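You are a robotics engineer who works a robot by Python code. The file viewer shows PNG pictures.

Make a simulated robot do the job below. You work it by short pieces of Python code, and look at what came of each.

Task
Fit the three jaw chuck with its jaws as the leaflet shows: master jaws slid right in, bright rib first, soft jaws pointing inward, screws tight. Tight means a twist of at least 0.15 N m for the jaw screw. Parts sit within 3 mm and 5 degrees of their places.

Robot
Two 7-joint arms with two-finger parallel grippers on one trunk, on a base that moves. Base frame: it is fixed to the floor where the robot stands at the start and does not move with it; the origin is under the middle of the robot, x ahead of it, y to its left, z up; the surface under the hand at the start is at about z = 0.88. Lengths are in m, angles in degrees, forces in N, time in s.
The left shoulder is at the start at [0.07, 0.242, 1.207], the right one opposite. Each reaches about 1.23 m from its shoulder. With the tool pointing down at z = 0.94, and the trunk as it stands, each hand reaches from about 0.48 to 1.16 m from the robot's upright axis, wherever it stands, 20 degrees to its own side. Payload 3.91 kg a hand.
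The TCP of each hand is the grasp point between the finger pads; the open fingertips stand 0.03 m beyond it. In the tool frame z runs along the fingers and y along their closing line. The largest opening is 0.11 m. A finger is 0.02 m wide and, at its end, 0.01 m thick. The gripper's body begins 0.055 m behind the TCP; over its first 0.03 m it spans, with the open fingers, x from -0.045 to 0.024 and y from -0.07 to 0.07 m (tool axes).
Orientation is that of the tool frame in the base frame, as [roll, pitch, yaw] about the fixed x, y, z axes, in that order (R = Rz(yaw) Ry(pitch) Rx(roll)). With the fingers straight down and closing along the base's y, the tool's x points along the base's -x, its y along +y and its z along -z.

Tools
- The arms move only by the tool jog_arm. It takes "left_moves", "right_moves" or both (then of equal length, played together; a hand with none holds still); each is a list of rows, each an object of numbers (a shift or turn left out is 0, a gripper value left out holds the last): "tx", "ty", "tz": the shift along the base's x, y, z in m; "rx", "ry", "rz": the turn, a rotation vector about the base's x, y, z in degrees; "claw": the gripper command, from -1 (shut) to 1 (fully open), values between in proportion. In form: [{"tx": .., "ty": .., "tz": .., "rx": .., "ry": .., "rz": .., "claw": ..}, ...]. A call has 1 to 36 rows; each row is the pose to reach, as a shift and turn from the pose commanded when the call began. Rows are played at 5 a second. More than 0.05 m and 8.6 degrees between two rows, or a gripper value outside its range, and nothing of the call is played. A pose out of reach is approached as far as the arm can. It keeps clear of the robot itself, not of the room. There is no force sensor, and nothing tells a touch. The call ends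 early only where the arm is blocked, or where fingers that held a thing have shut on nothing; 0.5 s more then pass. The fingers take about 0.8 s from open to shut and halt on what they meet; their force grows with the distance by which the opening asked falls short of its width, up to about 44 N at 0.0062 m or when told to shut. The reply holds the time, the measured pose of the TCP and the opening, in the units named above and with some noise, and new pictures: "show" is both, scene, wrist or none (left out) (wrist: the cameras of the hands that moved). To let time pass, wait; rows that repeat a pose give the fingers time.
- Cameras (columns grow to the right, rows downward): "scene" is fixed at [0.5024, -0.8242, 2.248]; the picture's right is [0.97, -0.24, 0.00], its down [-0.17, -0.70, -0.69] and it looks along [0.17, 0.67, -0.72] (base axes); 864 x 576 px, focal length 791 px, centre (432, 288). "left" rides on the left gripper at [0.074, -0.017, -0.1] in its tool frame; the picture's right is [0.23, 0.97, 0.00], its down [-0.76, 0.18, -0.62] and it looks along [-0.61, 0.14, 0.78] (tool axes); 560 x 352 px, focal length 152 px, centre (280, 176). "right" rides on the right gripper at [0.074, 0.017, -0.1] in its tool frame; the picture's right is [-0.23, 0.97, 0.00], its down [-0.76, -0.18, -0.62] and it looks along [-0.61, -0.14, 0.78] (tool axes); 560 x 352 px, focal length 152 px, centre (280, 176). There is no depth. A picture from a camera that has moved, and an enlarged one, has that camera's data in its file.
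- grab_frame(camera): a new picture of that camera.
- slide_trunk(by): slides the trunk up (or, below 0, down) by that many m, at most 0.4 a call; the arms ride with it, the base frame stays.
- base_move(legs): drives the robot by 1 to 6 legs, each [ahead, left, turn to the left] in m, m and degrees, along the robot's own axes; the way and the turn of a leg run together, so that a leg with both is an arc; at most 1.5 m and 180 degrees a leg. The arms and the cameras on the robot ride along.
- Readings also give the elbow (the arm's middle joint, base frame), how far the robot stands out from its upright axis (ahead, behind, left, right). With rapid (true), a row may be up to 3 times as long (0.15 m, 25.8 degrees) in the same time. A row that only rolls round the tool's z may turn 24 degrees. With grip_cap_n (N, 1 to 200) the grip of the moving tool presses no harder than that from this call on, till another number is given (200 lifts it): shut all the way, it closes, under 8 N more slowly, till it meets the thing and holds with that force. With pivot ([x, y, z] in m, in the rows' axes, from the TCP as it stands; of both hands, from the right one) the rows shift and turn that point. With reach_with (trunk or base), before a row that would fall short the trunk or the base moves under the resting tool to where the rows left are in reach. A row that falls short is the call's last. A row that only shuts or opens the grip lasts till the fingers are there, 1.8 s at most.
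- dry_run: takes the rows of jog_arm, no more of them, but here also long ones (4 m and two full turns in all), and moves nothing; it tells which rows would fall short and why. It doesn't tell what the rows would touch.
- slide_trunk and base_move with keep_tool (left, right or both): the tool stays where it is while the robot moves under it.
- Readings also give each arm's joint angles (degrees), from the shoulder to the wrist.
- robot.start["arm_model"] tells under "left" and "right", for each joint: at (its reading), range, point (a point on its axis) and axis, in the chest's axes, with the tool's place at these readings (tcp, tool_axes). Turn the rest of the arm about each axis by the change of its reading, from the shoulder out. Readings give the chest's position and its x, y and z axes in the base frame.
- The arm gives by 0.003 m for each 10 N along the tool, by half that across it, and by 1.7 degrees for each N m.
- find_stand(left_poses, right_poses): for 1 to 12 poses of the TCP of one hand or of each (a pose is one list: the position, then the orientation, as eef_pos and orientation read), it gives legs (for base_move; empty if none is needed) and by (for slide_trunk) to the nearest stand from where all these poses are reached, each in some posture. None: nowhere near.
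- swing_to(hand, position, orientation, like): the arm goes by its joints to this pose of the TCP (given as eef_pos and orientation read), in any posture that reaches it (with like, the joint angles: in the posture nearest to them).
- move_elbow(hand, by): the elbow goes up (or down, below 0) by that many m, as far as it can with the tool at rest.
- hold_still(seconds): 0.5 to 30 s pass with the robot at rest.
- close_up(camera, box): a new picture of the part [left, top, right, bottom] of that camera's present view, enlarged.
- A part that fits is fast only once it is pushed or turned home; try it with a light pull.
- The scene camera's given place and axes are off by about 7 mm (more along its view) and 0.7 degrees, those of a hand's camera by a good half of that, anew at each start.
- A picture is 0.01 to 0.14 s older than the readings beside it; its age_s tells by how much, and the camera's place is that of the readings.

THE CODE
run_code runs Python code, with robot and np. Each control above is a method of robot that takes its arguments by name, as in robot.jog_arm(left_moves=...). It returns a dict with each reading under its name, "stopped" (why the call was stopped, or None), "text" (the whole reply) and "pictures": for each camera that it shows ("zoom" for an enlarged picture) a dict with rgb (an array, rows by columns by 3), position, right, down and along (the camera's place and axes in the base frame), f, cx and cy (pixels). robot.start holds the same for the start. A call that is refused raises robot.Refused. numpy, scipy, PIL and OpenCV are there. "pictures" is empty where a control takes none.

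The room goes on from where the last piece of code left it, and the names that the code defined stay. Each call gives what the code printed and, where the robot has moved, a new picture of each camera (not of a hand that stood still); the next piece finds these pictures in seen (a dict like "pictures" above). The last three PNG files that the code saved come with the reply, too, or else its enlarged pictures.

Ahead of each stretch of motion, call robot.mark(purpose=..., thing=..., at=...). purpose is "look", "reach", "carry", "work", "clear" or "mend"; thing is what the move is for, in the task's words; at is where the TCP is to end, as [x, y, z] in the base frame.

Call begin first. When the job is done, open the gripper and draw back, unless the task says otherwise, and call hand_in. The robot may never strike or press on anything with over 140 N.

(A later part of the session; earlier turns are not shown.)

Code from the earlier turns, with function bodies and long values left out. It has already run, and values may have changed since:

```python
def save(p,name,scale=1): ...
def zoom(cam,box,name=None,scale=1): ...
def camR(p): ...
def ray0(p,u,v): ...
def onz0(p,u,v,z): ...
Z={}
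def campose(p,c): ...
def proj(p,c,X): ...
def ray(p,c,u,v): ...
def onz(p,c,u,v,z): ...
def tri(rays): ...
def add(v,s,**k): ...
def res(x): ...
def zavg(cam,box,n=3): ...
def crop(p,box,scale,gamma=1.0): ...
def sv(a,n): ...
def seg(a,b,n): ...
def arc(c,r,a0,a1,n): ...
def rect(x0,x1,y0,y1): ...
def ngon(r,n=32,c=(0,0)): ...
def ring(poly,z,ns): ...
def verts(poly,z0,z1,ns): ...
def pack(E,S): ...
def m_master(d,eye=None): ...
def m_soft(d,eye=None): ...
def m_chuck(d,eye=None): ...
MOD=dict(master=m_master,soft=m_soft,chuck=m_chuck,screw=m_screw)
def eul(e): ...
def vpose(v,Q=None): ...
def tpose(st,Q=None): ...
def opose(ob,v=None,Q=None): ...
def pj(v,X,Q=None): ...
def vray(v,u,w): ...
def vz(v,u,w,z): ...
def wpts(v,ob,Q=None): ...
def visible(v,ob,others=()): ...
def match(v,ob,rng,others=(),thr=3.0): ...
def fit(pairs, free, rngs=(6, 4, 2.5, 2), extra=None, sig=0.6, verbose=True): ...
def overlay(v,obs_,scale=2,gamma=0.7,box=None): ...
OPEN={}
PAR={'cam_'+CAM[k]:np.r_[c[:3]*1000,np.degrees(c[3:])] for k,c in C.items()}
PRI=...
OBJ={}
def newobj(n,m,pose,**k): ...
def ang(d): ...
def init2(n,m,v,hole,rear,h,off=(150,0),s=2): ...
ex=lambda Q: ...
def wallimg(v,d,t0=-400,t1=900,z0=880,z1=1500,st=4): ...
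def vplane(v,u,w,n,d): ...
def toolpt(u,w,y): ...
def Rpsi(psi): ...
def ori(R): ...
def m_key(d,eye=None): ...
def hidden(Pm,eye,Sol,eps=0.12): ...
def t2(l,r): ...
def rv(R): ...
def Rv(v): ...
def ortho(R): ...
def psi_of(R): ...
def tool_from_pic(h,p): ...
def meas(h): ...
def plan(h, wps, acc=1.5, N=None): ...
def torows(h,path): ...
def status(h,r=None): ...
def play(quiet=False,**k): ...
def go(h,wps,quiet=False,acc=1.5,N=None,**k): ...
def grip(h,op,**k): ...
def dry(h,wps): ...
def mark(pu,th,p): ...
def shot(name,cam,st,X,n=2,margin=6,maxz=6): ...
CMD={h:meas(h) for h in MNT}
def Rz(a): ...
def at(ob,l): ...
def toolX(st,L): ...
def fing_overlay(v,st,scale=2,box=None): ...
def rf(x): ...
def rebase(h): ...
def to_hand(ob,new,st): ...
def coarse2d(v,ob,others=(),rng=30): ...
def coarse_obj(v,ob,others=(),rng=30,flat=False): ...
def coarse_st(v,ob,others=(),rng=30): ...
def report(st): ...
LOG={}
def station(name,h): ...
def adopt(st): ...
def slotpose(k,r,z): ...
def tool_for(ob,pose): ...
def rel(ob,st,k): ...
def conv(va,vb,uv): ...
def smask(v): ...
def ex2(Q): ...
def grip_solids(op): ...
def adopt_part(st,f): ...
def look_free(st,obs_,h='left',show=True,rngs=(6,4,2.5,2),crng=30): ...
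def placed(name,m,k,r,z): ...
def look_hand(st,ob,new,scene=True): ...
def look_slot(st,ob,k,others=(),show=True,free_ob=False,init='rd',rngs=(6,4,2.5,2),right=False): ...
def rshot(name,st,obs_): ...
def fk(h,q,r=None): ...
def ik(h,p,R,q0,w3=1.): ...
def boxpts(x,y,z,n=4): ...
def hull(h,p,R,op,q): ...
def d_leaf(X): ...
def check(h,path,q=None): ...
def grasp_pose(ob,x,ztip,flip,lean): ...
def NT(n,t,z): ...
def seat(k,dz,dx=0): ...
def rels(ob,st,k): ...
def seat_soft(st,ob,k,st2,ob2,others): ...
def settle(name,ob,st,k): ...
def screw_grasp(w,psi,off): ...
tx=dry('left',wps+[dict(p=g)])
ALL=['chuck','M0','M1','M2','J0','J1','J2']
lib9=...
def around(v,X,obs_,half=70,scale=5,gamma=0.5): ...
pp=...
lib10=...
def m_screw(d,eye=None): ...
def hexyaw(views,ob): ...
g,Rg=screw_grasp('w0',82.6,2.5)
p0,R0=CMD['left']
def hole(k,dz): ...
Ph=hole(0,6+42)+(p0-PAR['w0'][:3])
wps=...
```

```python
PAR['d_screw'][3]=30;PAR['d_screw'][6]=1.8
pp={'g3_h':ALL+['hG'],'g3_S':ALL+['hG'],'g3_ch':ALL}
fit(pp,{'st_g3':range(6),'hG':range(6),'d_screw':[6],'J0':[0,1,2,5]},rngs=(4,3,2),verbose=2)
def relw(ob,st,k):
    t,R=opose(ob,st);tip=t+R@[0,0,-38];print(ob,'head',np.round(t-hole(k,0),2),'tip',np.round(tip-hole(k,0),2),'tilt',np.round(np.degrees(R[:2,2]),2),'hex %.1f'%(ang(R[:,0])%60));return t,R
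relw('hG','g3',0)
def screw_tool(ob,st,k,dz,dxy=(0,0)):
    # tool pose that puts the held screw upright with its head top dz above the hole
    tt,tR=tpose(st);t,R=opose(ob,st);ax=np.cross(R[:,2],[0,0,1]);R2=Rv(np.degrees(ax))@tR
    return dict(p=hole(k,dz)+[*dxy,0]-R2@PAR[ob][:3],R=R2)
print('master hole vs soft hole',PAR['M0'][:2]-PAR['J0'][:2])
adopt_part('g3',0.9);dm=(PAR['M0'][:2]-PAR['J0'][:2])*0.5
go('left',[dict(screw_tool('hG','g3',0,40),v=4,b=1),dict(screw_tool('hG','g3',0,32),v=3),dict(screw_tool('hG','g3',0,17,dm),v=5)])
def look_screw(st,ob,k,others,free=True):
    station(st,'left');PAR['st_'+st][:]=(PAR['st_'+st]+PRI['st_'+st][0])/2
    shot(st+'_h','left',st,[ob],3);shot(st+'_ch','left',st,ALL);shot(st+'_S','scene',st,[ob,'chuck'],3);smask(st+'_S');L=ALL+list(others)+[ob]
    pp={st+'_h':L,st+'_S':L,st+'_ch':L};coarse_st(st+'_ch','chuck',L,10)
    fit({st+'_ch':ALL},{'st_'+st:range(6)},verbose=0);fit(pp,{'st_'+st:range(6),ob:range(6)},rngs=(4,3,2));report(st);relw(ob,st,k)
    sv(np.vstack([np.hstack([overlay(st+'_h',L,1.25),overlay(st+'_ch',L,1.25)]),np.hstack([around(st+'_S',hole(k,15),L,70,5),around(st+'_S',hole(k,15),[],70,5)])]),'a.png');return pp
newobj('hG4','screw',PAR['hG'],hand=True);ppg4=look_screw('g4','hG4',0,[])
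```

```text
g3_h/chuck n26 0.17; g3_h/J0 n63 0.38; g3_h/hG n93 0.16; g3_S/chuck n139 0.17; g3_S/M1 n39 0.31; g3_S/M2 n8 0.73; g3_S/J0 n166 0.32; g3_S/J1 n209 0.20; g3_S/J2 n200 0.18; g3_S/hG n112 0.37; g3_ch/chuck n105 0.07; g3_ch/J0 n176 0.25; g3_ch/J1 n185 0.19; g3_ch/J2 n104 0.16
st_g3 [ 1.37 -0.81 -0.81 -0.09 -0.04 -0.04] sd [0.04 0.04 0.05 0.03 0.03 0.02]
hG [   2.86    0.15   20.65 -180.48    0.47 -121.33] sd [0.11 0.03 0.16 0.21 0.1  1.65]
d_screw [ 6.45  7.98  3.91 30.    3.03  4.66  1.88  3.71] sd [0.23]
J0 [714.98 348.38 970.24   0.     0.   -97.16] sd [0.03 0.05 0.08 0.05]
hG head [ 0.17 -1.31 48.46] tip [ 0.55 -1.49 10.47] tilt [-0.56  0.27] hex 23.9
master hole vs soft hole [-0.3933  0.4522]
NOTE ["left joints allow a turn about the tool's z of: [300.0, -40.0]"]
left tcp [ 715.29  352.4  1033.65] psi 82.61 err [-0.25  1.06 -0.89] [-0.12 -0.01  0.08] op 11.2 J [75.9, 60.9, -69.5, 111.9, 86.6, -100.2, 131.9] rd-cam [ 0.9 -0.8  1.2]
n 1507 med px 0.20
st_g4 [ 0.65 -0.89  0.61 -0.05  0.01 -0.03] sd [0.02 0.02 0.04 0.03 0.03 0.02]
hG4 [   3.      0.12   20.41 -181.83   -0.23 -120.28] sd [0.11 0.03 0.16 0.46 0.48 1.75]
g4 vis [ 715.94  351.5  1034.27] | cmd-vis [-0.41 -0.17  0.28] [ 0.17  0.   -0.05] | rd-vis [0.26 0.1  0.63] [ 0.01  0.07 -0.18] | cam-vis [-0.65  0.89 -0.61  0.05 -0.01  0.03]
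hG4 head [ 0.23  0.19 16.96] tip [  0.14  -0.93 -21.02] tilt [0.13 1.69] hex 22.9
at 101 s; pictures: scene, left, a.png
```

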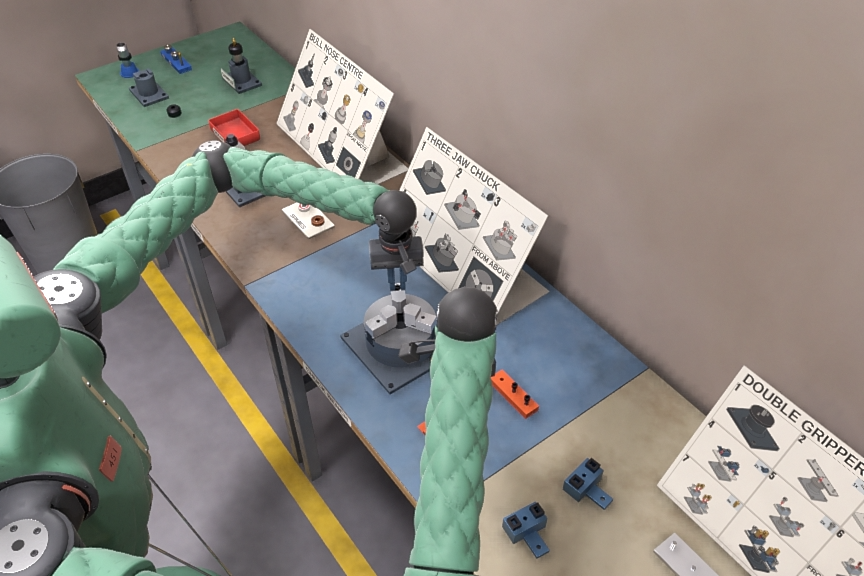

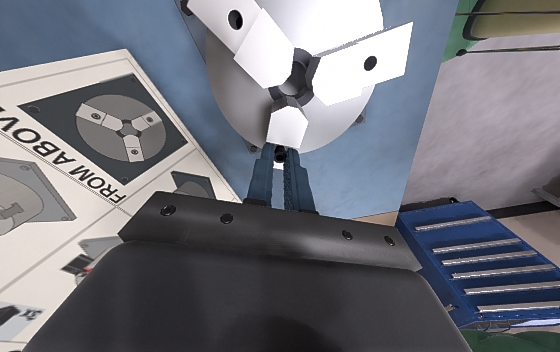

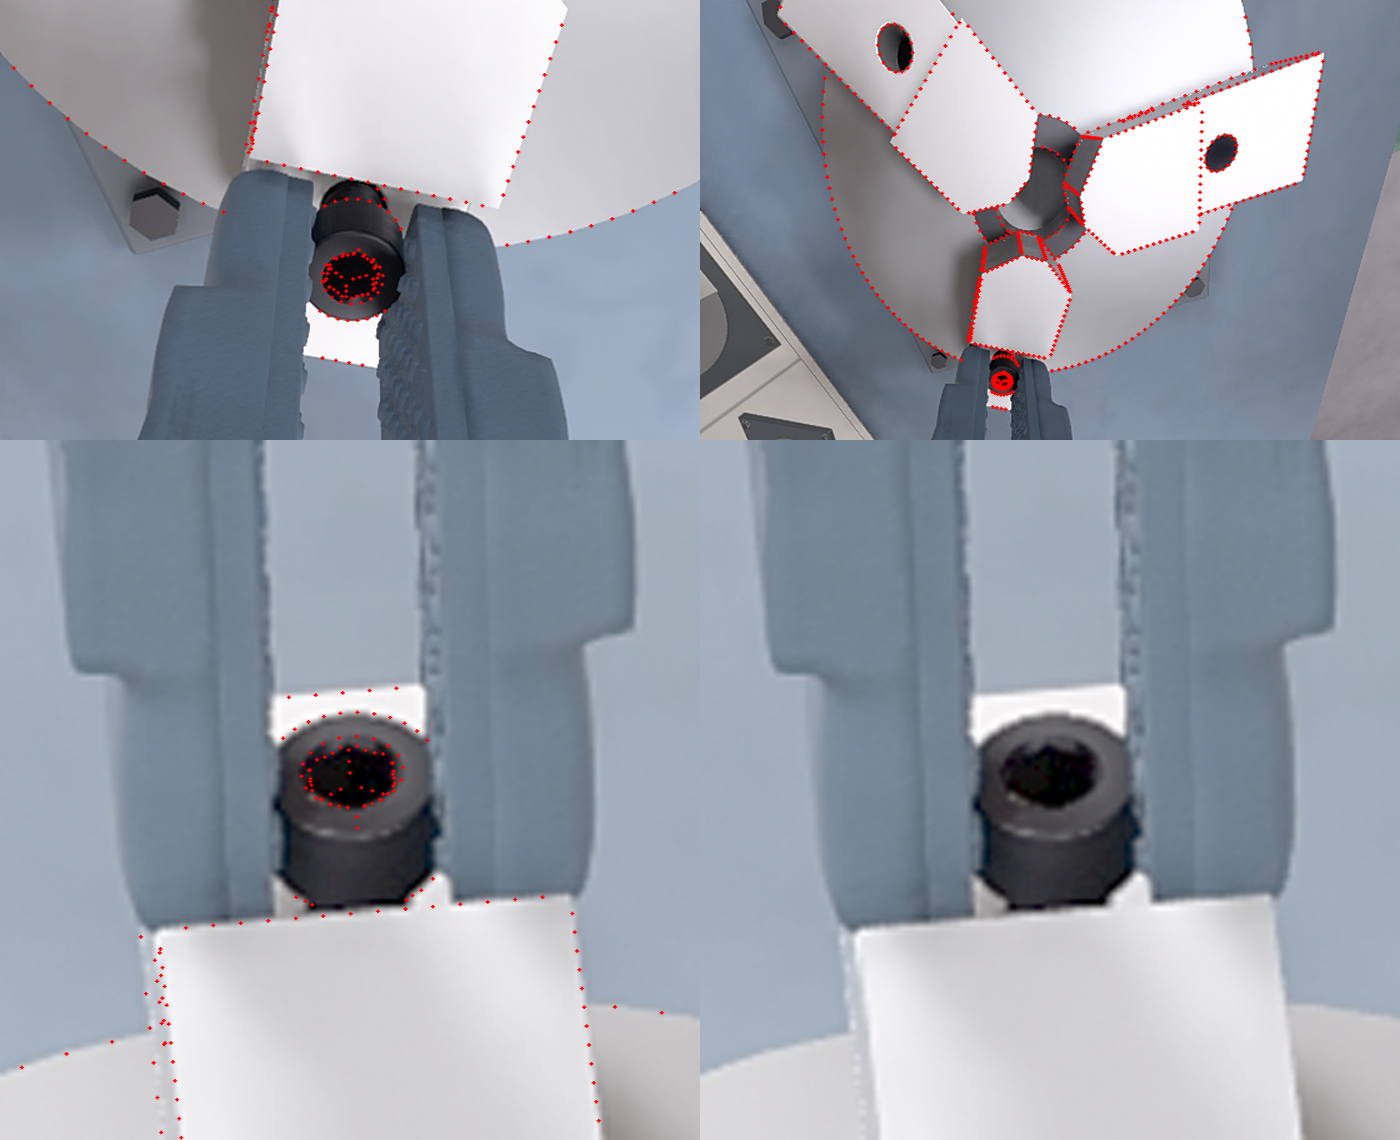

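```python
p0,R0=CMD['left']
go('left',[dict(p=p0+[-0.35,0.05,-4],v=2)])
newobj('hG5','screw',PAR['hG'],hand=True);ppg5=look_screw('g5','hG5',0,[])
```

```text
NOTE ["left joints allow a turn about the tool's z of: [300.0, -40.0]"]
left tcp [ 714.54  351.22 1032.14] psi 82.47 err [-0.65 -0.17  1.6 ] [-0.12 -0.11 -0.06] op 11.2 J [75.7, 61.0, -69.5, 111.9, 86.4, -100.0, 131.8] rd-cam [0.1 0.6 0.4]
n 1491 med px 0.27
st_g5 [ 0.94  0.52 -0.22 -0.01  0.08  0.1 ] sd [0.02 0.03 0.04 0.03 0.03 0.02]
hG5 [   3.18    0.08   20.14 -182.16   -0.16 -120.41] sd [0.11 0.03 0.17 0.47 0.54 1.66]
g5 vis [ 715.47  351.73 1031.92] | cmd-vis [-0.29 -0.35 -1.38] [ 0.13  0.03 -0.05] | rd-vis [-0.87  0.07  0.58] [-0.03  0.1  -0.17] | cam-vis [-0.94 -0.52  0.22  0.01 -0.08 -0.1 ]
hG5 head [-0.2   0.25 14.89] tip [ -0.14  -1.02 -23.08] tilt [-0.1   1.92] hex 23.0
at 102 s; pictures: scene, a.png
```

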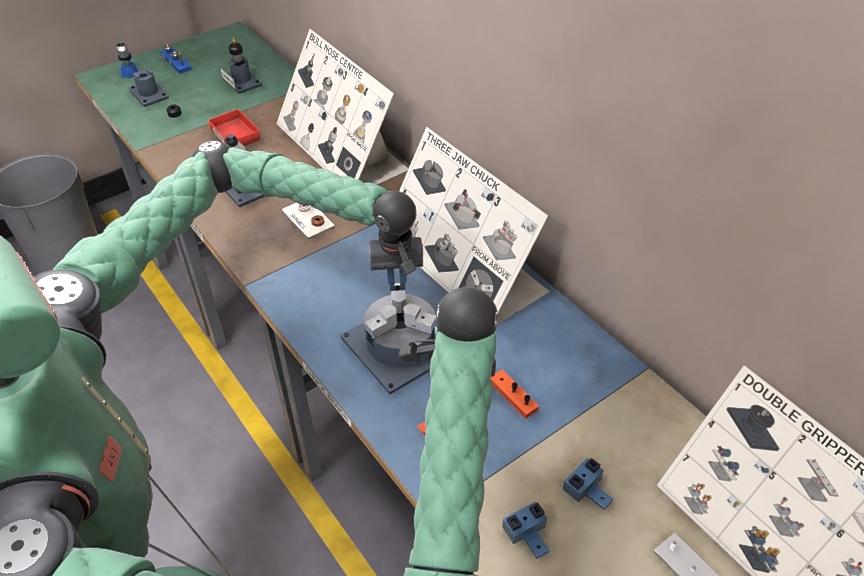

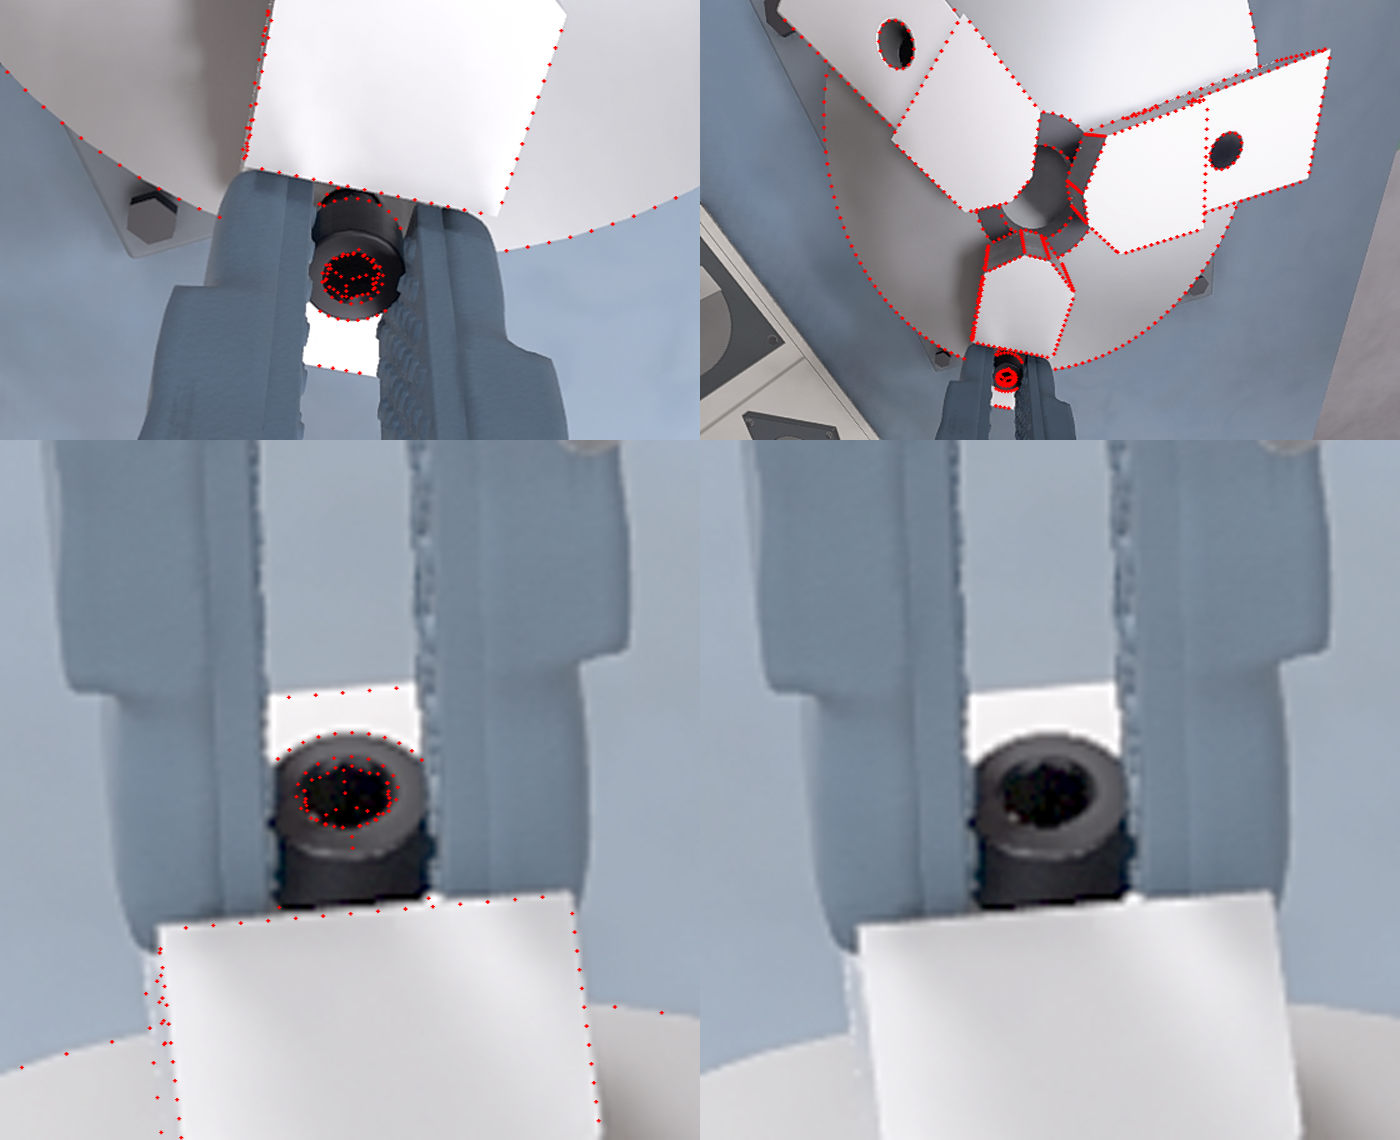

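```python
def screw_placed(name,ob,st):
    t,R=opose(ob,st);newobj(name,'screw',[*t,0,0,ang(R[:,0])%60])
def fetch_screw(prev_st,w,psi,off,st,ws,Ws):
    adopt_part(prev_st,0.5);p0,R0=CMD['left']
    g,Rg=screw_grasp(w,psi,off);u=(g-p0)*[1,1,0];u/=np.linalg.norm(u);dpsi=rv(Rg@R0.T)[2]
    wps=[dict(p=p0+[0,0,18],v=10,b=5,op=24),dict(p=p0+20*u+[0,0,44],op=28,b=20,v=25,R=Rz(.12*dpsi)@R0),dict(p=g-90*u+[0,0,120],R=Rz(-.3*dpsi)@Rg,op=32,b=40),dict(p=g+[0,0,55],R=Rg,b=20,v=32),dict(p=g+[0,0,22],R=Rg,v=16)]
    check('left',plan('left',wps+[dict(p=g)]));tx=dry('left',wps+[dict(p=g)]);assert tx.startswith('every'),tx
    mark('clear','jaw screw',p0+[0,0,44]);grip('left',23,quiet=True)
    mark('reach','jaw screw',g);go('left',wps)
    pp=look_free(st,ws,crng=16)
    shot(st+'_S','scene',st,ALL,3);smask(st+'_S')
    fit({st+'_S':ALL+Ws},{**{k:[0,1,5] for k in ('J0','J1','J2')},**{k:[0,2] for k in Ws}},rngs=(4,3,2));[rel('J%d'%k,None,k) for k in range(3)];[relw(k,None,int(k[1])) for k in Ws]
    sv(overlay(st+'_S',ALL+Ws,2.5,box=[200,50,680,430]),'b.png');return pp
screw_placed('W0','hG5','g5')
pph1=fetch_screw('g5','w1',22.8,-2.5,'h1',['w1','w2'],['W0'])
```

```text
16 {} [ 72.  26. -70.  79.  72. -99.  71.]
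NOTE ["left joints allow a turn about the tool's z of: [300.0, -40.0]"]
NOTE ["left joints allow a turn about the tool's z of: [240.0, -100.0]"]
left tcp [906.26  97.96 964.49] psi 22.75 err [-0.72  1.52 -0.36] [-0.19 -0.22 -0.05] op 31.5 J [78.7, 28.2, -76.7, 81.7, 78.4, -95.6, 74.4] rd-cam [-0.3 -0.7  1.8]
h1_w1/w1 n93 0.15; h1_w2/w2 n92 0.18
st_h1 [-0.34 -0.25  0.28  0.05  0.01 -0.08] sd [0.09 0.08 0.09 0.08 0.09 0.06]
h1 vis [905.92  97.71 964.78] | cmd-vis [ 1.06 -1.27  0.08] [0.13 0.21 0.13] | rd-vis [ 0.08 -0.41  1.52] [-0.01  0.05  0.03] | cam-vis [ 0.34  0.25 -0.28 -0.05 -0.01  0.08]
n 827 med px 0.23
J0 [715.13 348.7  970.24   0.     0.   -97.19] sd [0.03 0.05 0.07]
J1 [657.04 273.66 970.12   0.     0.    22.8 ] sd [0.02 0.03 0.08]
J2 [751.74 261.09 970.1    0.     0.   143.07] sd [0.02 0.03 0.08]
W0 [ 714.76  348.63 1011.73    0.      0.     22.99] sd [0.04 0.07]
J0 slot 0 r 55.10 lat 0.65 z 6.96 rot [0.   0.   0.02]
J1 slot 1 r 54.50 lat 0.72 z 6.83 rot [0.   0.   0.02]
J2 slot 2 r 55.15 lat -0.42 z 6.81 rot [0.   0.   0.28]
W0 head [-0.37 -0.06 14.83] tip [ -0.37  -0.06 -23.17] tilt [0. 0.] hex 23.0
at 107 s; pictures: scene, left, a.png, b.png
```

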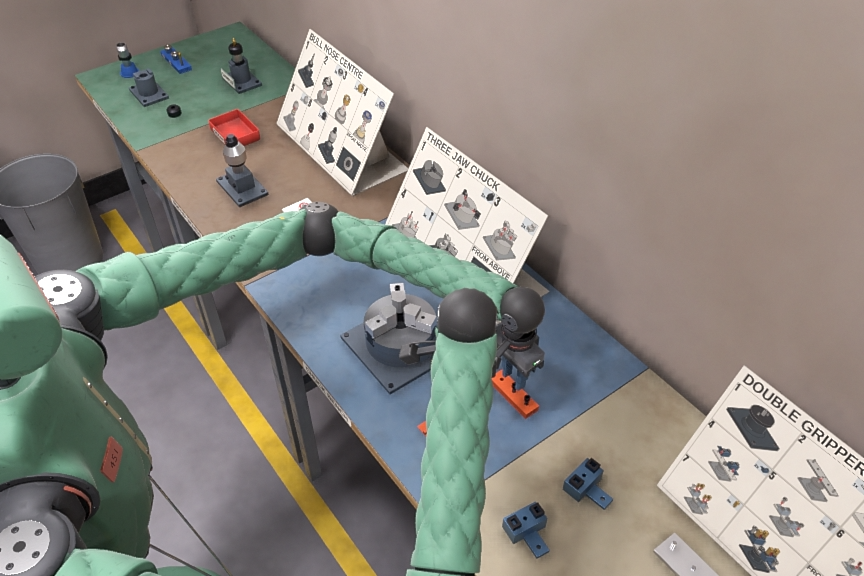

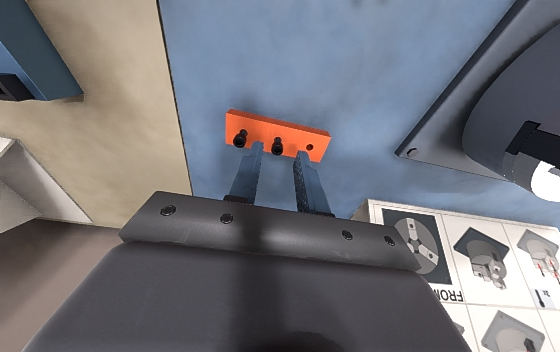

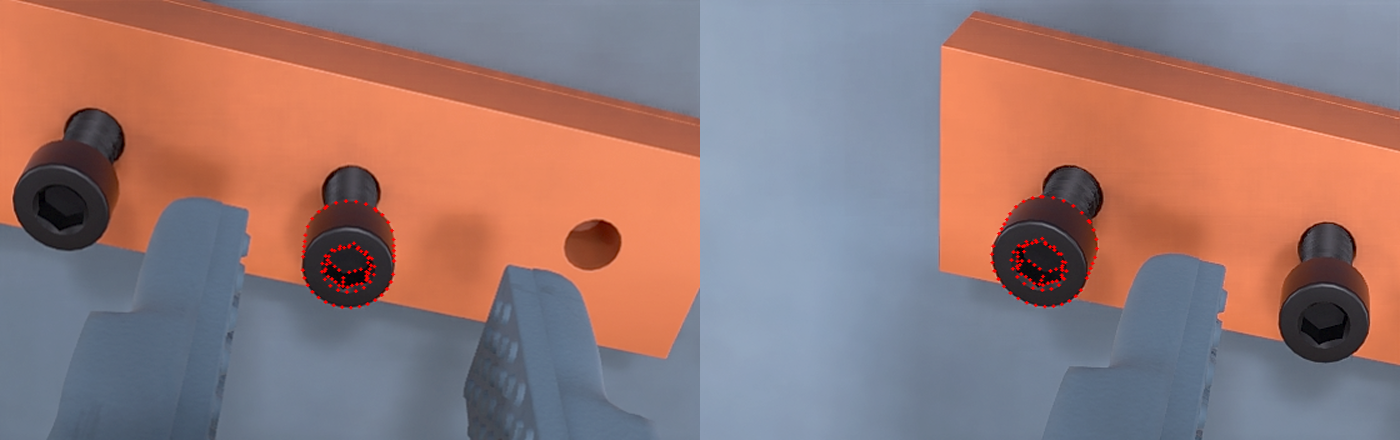

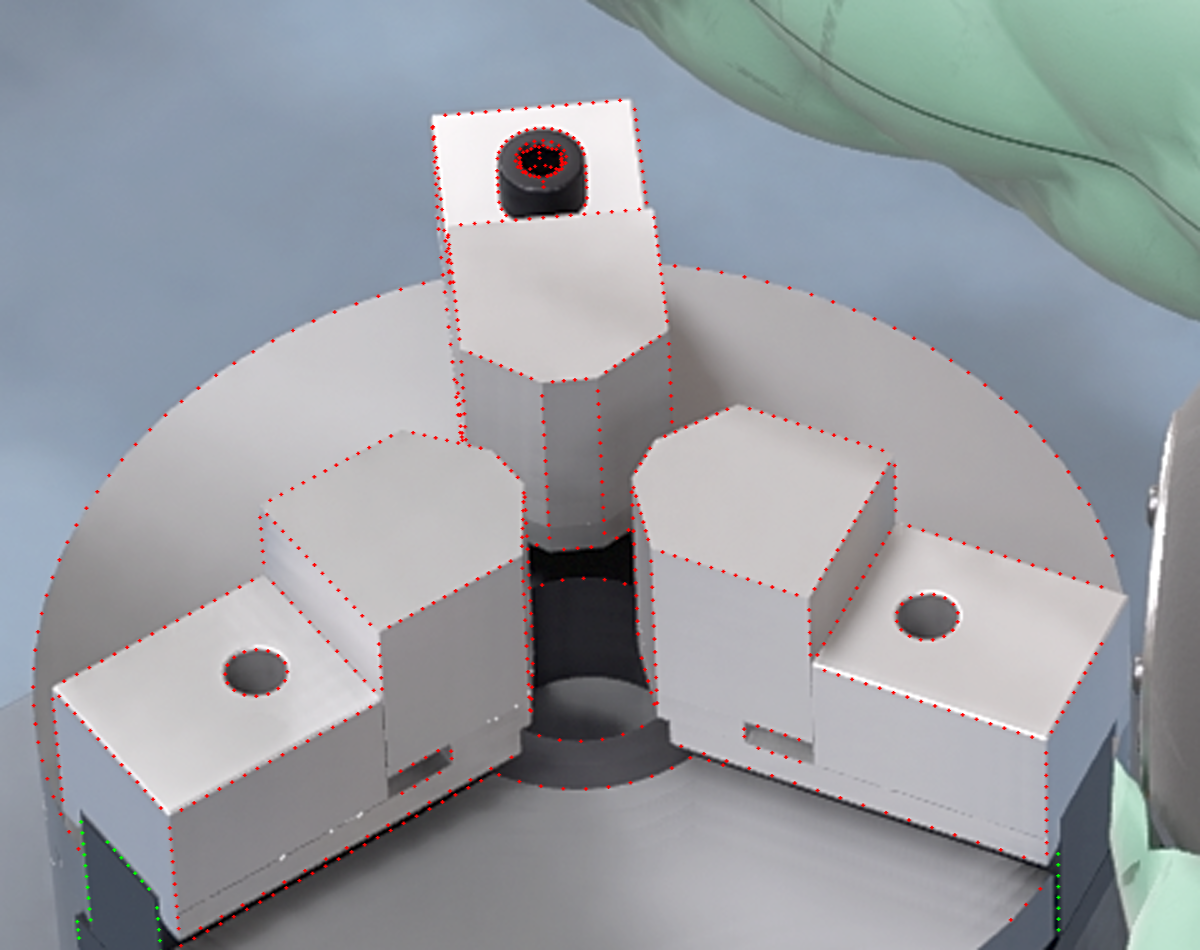

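```python
def carry_screw(st1,w,psi,off,ob,st2,st3,k,Ws):
    adopt(st1);g,Rg=screw_grasp(w,psi,off)
    go('left',[dict(p=g,R=Rg,op=23,v=12)],quiet=True);grip('left',0)
    station(st2,'left');to_hand(w,ob,st2);assert 10<OPEN[st2]<14;PAR[ob][1]=.1
    p0,R0=CMD['left'];Ph=hole(k,45)+(p0-PAR[w][:3]);u=(p0-Ph)*[1,1,0];u/=np.linalg.norm(u)
    wps=[dict(p=p0+[0,0,28],v=12,b=3),dict(p=p0-22*u+[0,0,105],b=30,v=30),dict(p=Ph+60*u+[0,0,30],b=25,v=38),dict(p=Ph+[0,0,20],b=10,v=22),dict(p=Ph,v=10)]
    mark('carry','jaw screw',Ph-[0,0,30]);go('left',wps)
    return look_screw(st3,ob,k,Ws)
pph3=carry_screw('h1','w1',22.8,-2.5,'hH','h2','h3',1,['W0'])
```

```text
NOTE ["left joints allow a turn about the tool's z of: [240.0, -100.0]"]
NOTE ["left joints allow a turn about the tool's z of: [240.0, -100.0]"]
left tcp [907.23  95.57 942.24] psi 22.76 err [ 0.25 -0.88 -0.61] [-0.08 -0.09 -0.04] op 11.6 J [77.4, 27.8, -77.0, 80.9, 77.4, -94.6, 74.0] rd-cam [-0.6 -0.9  0.7]
NOTE ["left joints allow a turn about the tool's z of: [250.0, -80.0]"]
left tcp [ 655.36  273.3  1063.48] psi 22.79 err [0.62 0.61 0.21] [ 0.04  0.33 -0.01] op 11.6 J [77.5, 58.0, -68.8, 121.0, 89.4, -102.3, 84.5] rd-cam [ 0.5 -2.3 -0.4]
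n 1407 med px 0.19
st_h3 [ 1.22 -0.78 -0.55 -0.02 -0.05 -0.06] sd [0.06 0.05 0.06 0.03 0.03 0.02]
hH [  -1.54   -0.03   20.85  180.9     0.16 -181.32] sd [0.1  0.03 0.15 0.07 0.13 1.82]
h3 vis [ 656.59  272.53 1062.93] | cmd-vis [-1.85  0.17  0.34] [-0.02 -0.28  0.07] | rd-vis [-0.69 -1.53  0.17] [-0.01 -0.05  0.07] | cam-vis [-1.22  0.78  0.55  0.02  0.05  0.06]
hH head [ 0.88 -0.56 45.3 ] tip [0.55 0.05 7.31] tilt [ 0.5  -0.91] hex 24.0
at 113 s; pictures: scene, left, a.png
```

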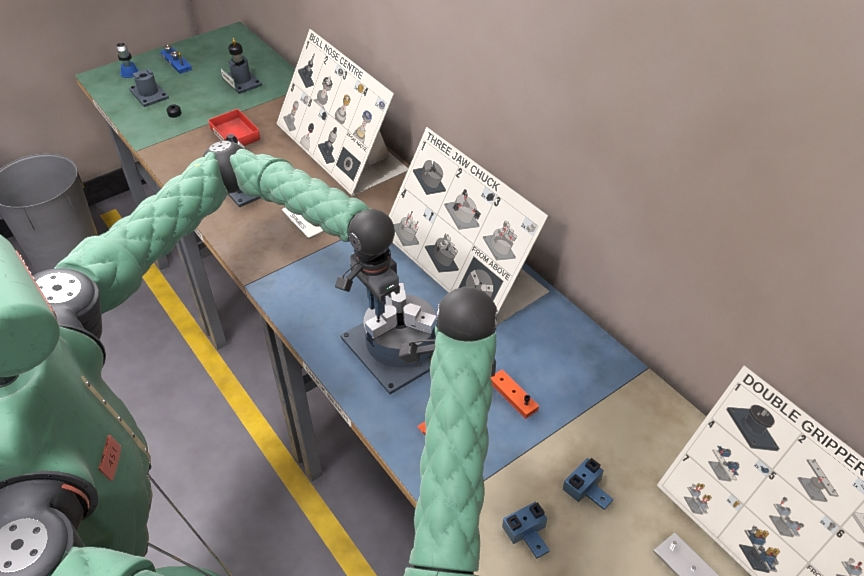

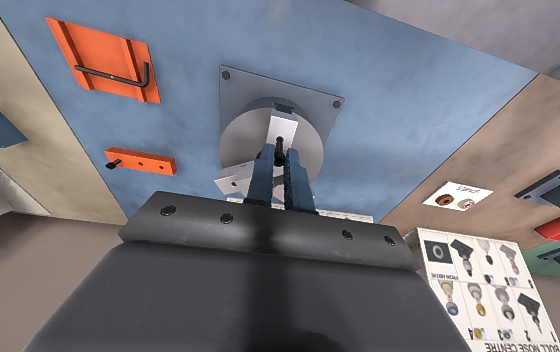

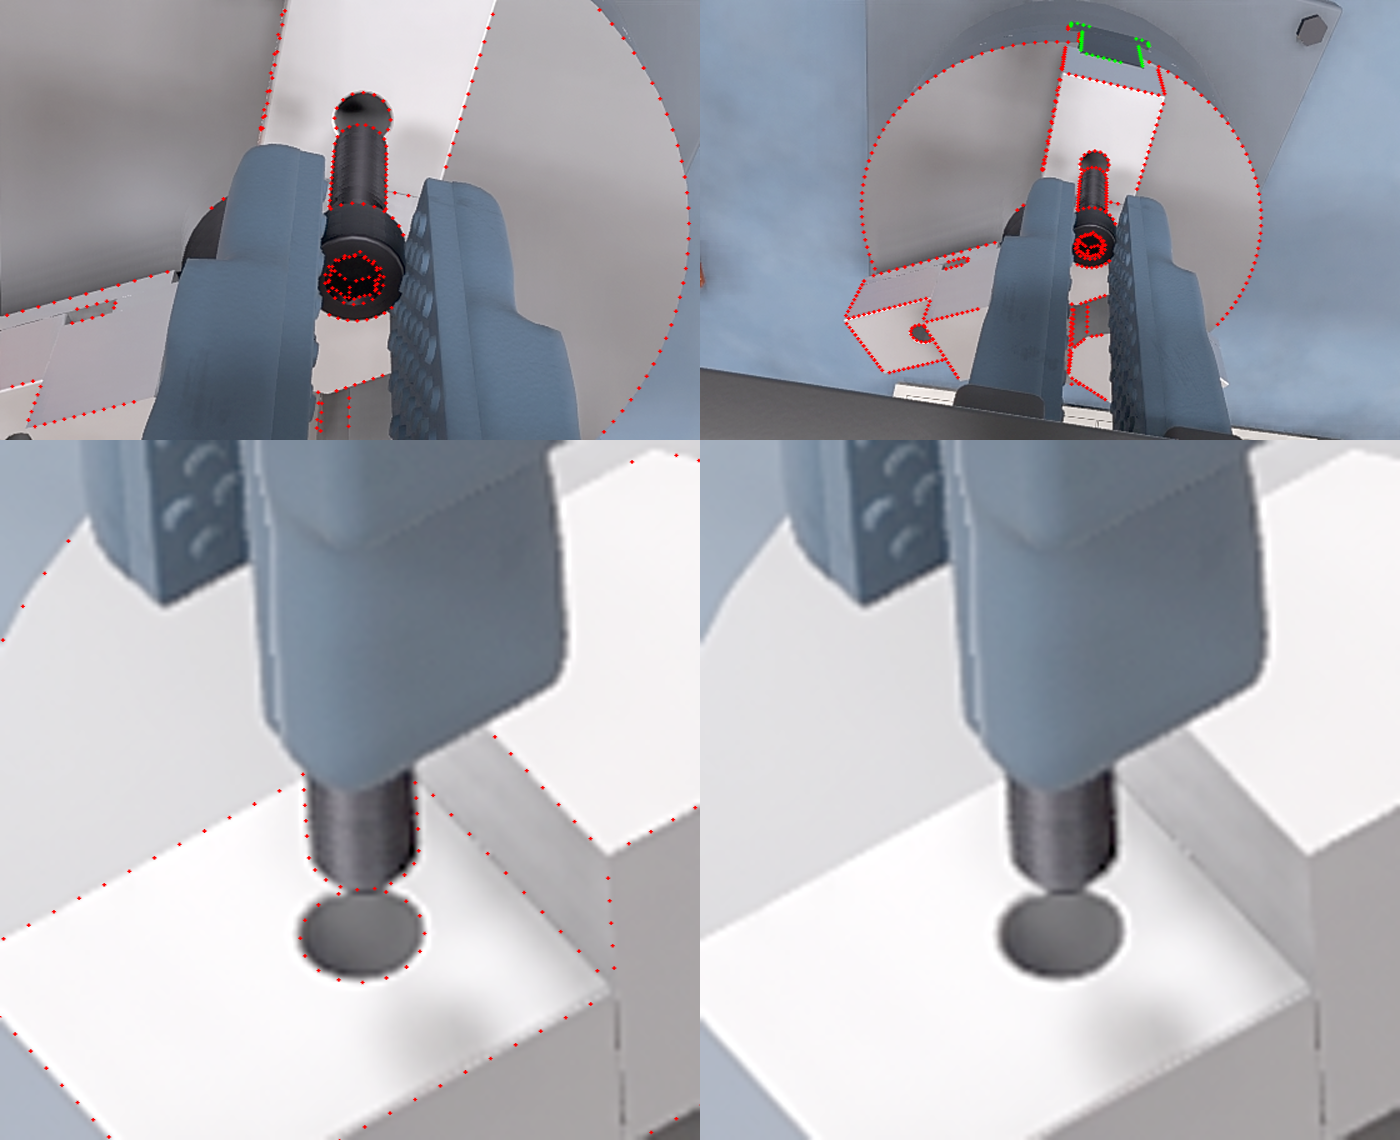

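```python
def insert_screw(st,ob,k,st2,ob2,Ws):
    adopt_part(st,0.9);dm=(PAR['M%d'%k][:2]-PAR['J%d'%k][:2])*0.5;print(dm)
    go('left',[dict(screw_tool(ob,st,k,40),v=3,b=1),dict(screw_tool(ob,st,k,32),v=3),dict(screw_tool(ob,st,k,18,dm),v=5),dict(screw_tool(ob,st,k,13.6,dm),v=2.5)])
    newobj(ob2,'screw',PAR[ob],hand=True);return look_screw(st2,ob2,k,Ws)
pph4=insert_screw('h3','hH',1,'h4','hH4',['W0'])
```

```text
[-0.0607 -0.2692]
NOTE ["left joints allow a turn about the tool's z of: [250.0, -90.0]"]
left tcp [ 654.64  272.03 1032.36] psi 22.73 err [-0.82 -1.12  1.14] [ 0.01 -0.27 -0.  ] op 11.6 J [75.8, 58.9, -70.5, 121.7, 87.1, -98.8, 83.9] rd-cam [0.2 0.4 0.5]
n 1092 med px 0.23
st_h4 [ 0.33  1.05  0.12 -0.01 -0.14 -0.2 ] sd [0.03 0.05 0.07 0.05 0.03 0.02]
hH4 [  -1.36   -0.06   20.43  179.97   -1.65 -181.61] sd [0.25 0.06 0.4  0.63 0.44 1.97]
h4 vis [ 654.97  273.08 1032.48] | cmd-vis [ 0.49  0.07 -1.26] [-0.    0.41  0.21] | rd-vis [-0.17 -0.68  0.42] [0.04 0.06 0.08] | cam-vis [-0.33 -1.05 -0.12  0.01  0.14  0.2 ]
hH4 head [-0.56 -0.44 15.29] tip [ -1.14  -1.49 -22.69] tilt [0.87 1.59] hex 24.1
at 115 s; pictures: scene, left, a.png
```

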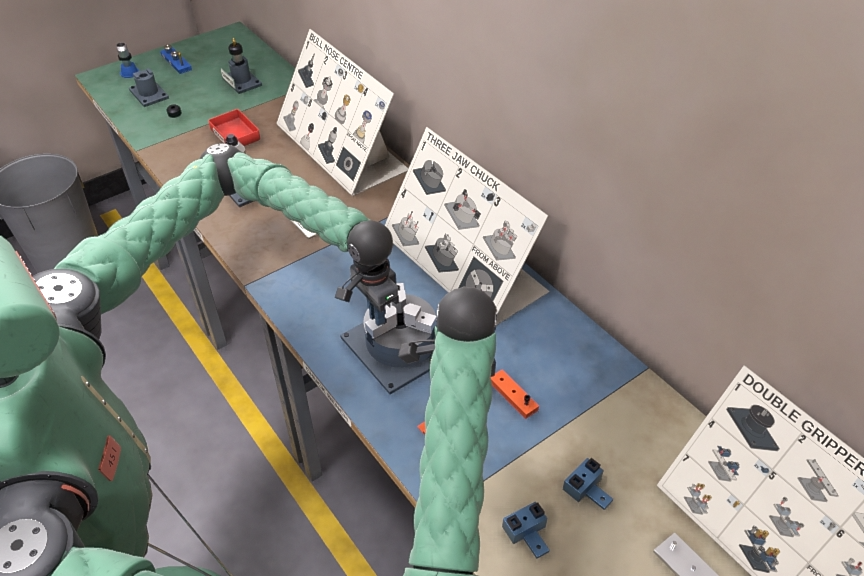

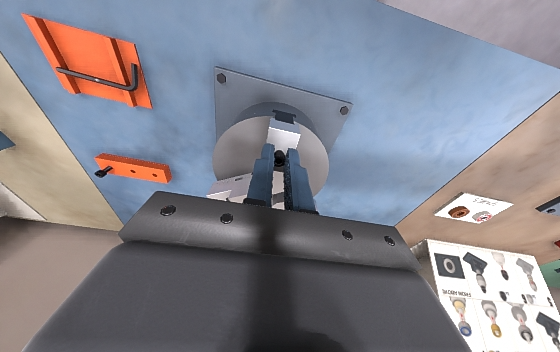

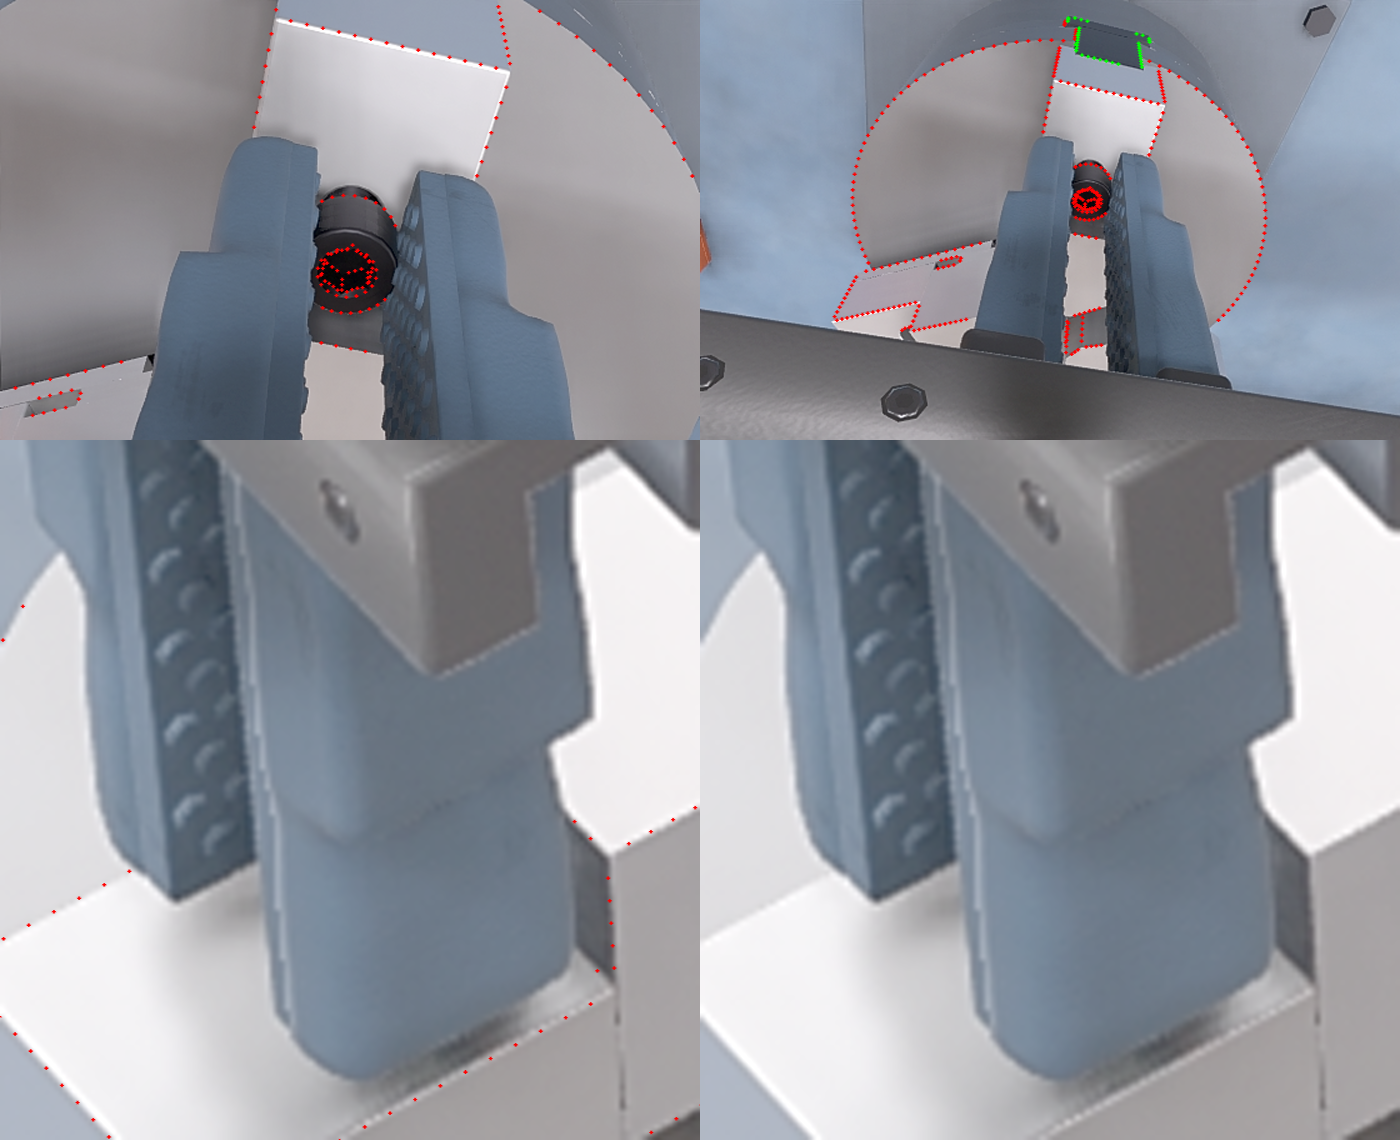

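```python
screw_placed('W1','hH4','h4')
ppi1=fetch_screw('h4','w2',-37,2.8,'i1',['w2'],['W0','W1'])
import shutil;shutil.copy('a.png','c.png')
l=LOG['i1'];assert np.linalg.norm(l['cmd'][0]-tpose('i1')[0])<4
ppi3=carry_screw('i1','w2',-37,2.8,'hI','i2','i3',2,['W0','W1'])
```

```text
16 {} [ 74.  21. -71.  74.  72. -98.  11.]
NOTE ["left joints allow a turn about the tool's z of: [250.0, -90.0]"]
NOTE ["left joints allow a turn about the tool's z of: [180.0, -160.0]"]
left tcp [926.24  57.42 963.93] psi -36.60 err [-0.73 -1.52 -0.94] [-0.07  0.01  0.4 ] op 31.5 J [80.3, 23.6, -78.5, 76.3, 79.0, -94.7, 14.7] rd-cam [0.4 1.  0.1]
i1_w2/w2 n89 0.19
st_i1 [ 0.61  1.48  0.27  0.05 -0.03 -0.05] sd [0.17 0.11 0.31 0.1  0.1  0.1 ]
i1 vis [926.85  58.9  964.2 ] | cmd-vis [0.12 0.04 0.66] [ 0.01  0.02 -0.35] | rd-vis [-0.25 -0.5  -0.2 ] [ 0.01  0.03 -0.05] | cam-vis [-0.61 -1.48 -0.27 -0.05  0.03  0.05]
n 897 med px 0.24
J0 [715.14 348.69 970.24   0.     0.   -97.22] sd [0.03 0.05 0.07]
J1 [657.06 273.42 970.12   0.     0.    22.93] sd [0.02 0.04 0.07]
J2 [751.75 261.1  970.1    0.     0.   143.06] sd [0.02 0.03 0.08]
W0 [ 714.75  348.63 1011.73    0.      0.     22.99] sd [0.04 0.07]
W1 [ 656.8   273.23 1011.06    0.      0.     24.1 ] sd [0.04 0.06]
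J0 slot 0 r 55.10 lat 0.66 z 6.96 rot [ 0.    0.   -0.01]
J1 slot 1 r 54.58 lat 0.49 z 6.83 rot [0.   0.   0.14]
J2 slot 2 r 55.15 lat -0.43 z 6.81 rot [0.   0.   0.27]
W0 head [-0.39 -0.06 14.84] tip [ -0.39  -0.06 -23.16] tilt [0. 0.] hex 23.0
W1 head [-0.25 -0.2  14.29] tip [ -0.25  -0.2  -23.71] tilt [0. 0.] hex 24.1
NOTE ["left joints allow a turn about the tool's z of: [180.0, -160.0]"]
NOTE ["left joints allow a turn about the tool's z of: [180.0, -160.0]"]
left tcp [925.17  58.48 943.82] psi -37.10 err [-1.8  -0.46  0.95] [ 0.2   0.06 -0.1 ] op 11.4 J [79.1, 23.5, -78.9, 76.0, 78.2, -93.8, 13.9] rd-cam [ 1.7 -0.2 -0.2]
NOTE ["left joints allow a turn about the tool's z of: [190.0, -150.0]"]
left tcp [ 752.62  258.31 1062.29] psi -37.12 err [-1.36 -1.11 -0.95] [ 0.12  0.2  -0.12] op 11.4 J [81.2, 51.0, -72.4, 107.9, 87.5, -101.8, 18.6] rd-cam [ 0.1 -0.7  2. ]
n 1849 med px 0.22
st_i3 [ 0.68  0.4   1.3  -0.07 -0.03 -0.07] sd [0.04 0.04 0.05 0.03 0.04 0.01]
hI [  1.58   0.11  21.85 179.41   0.24 170.83] sd [0.08 0.04 0.11 0.08 0.12 1.94]
i3 vis [ 753.29  258.71 1063.6 ] | cmd-vis [ 0.69  0.71 -0.35] [-0.05 -0.17  0.19] | rd-vis [-0.59 -1.11  0.7 ] [-0.01  0.05 -0.01] | cam-vis [-0.68 -0.4  -1.3   0.07  0.03  0.07]
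hI head [ 0.29 -1.33 45.  ] tip [ 0.14 -1.72  7.01] tilt [0.24 0.58] hex 32.0
at 126 s; pictures: scene, left, b.png, c.png, a.png
```

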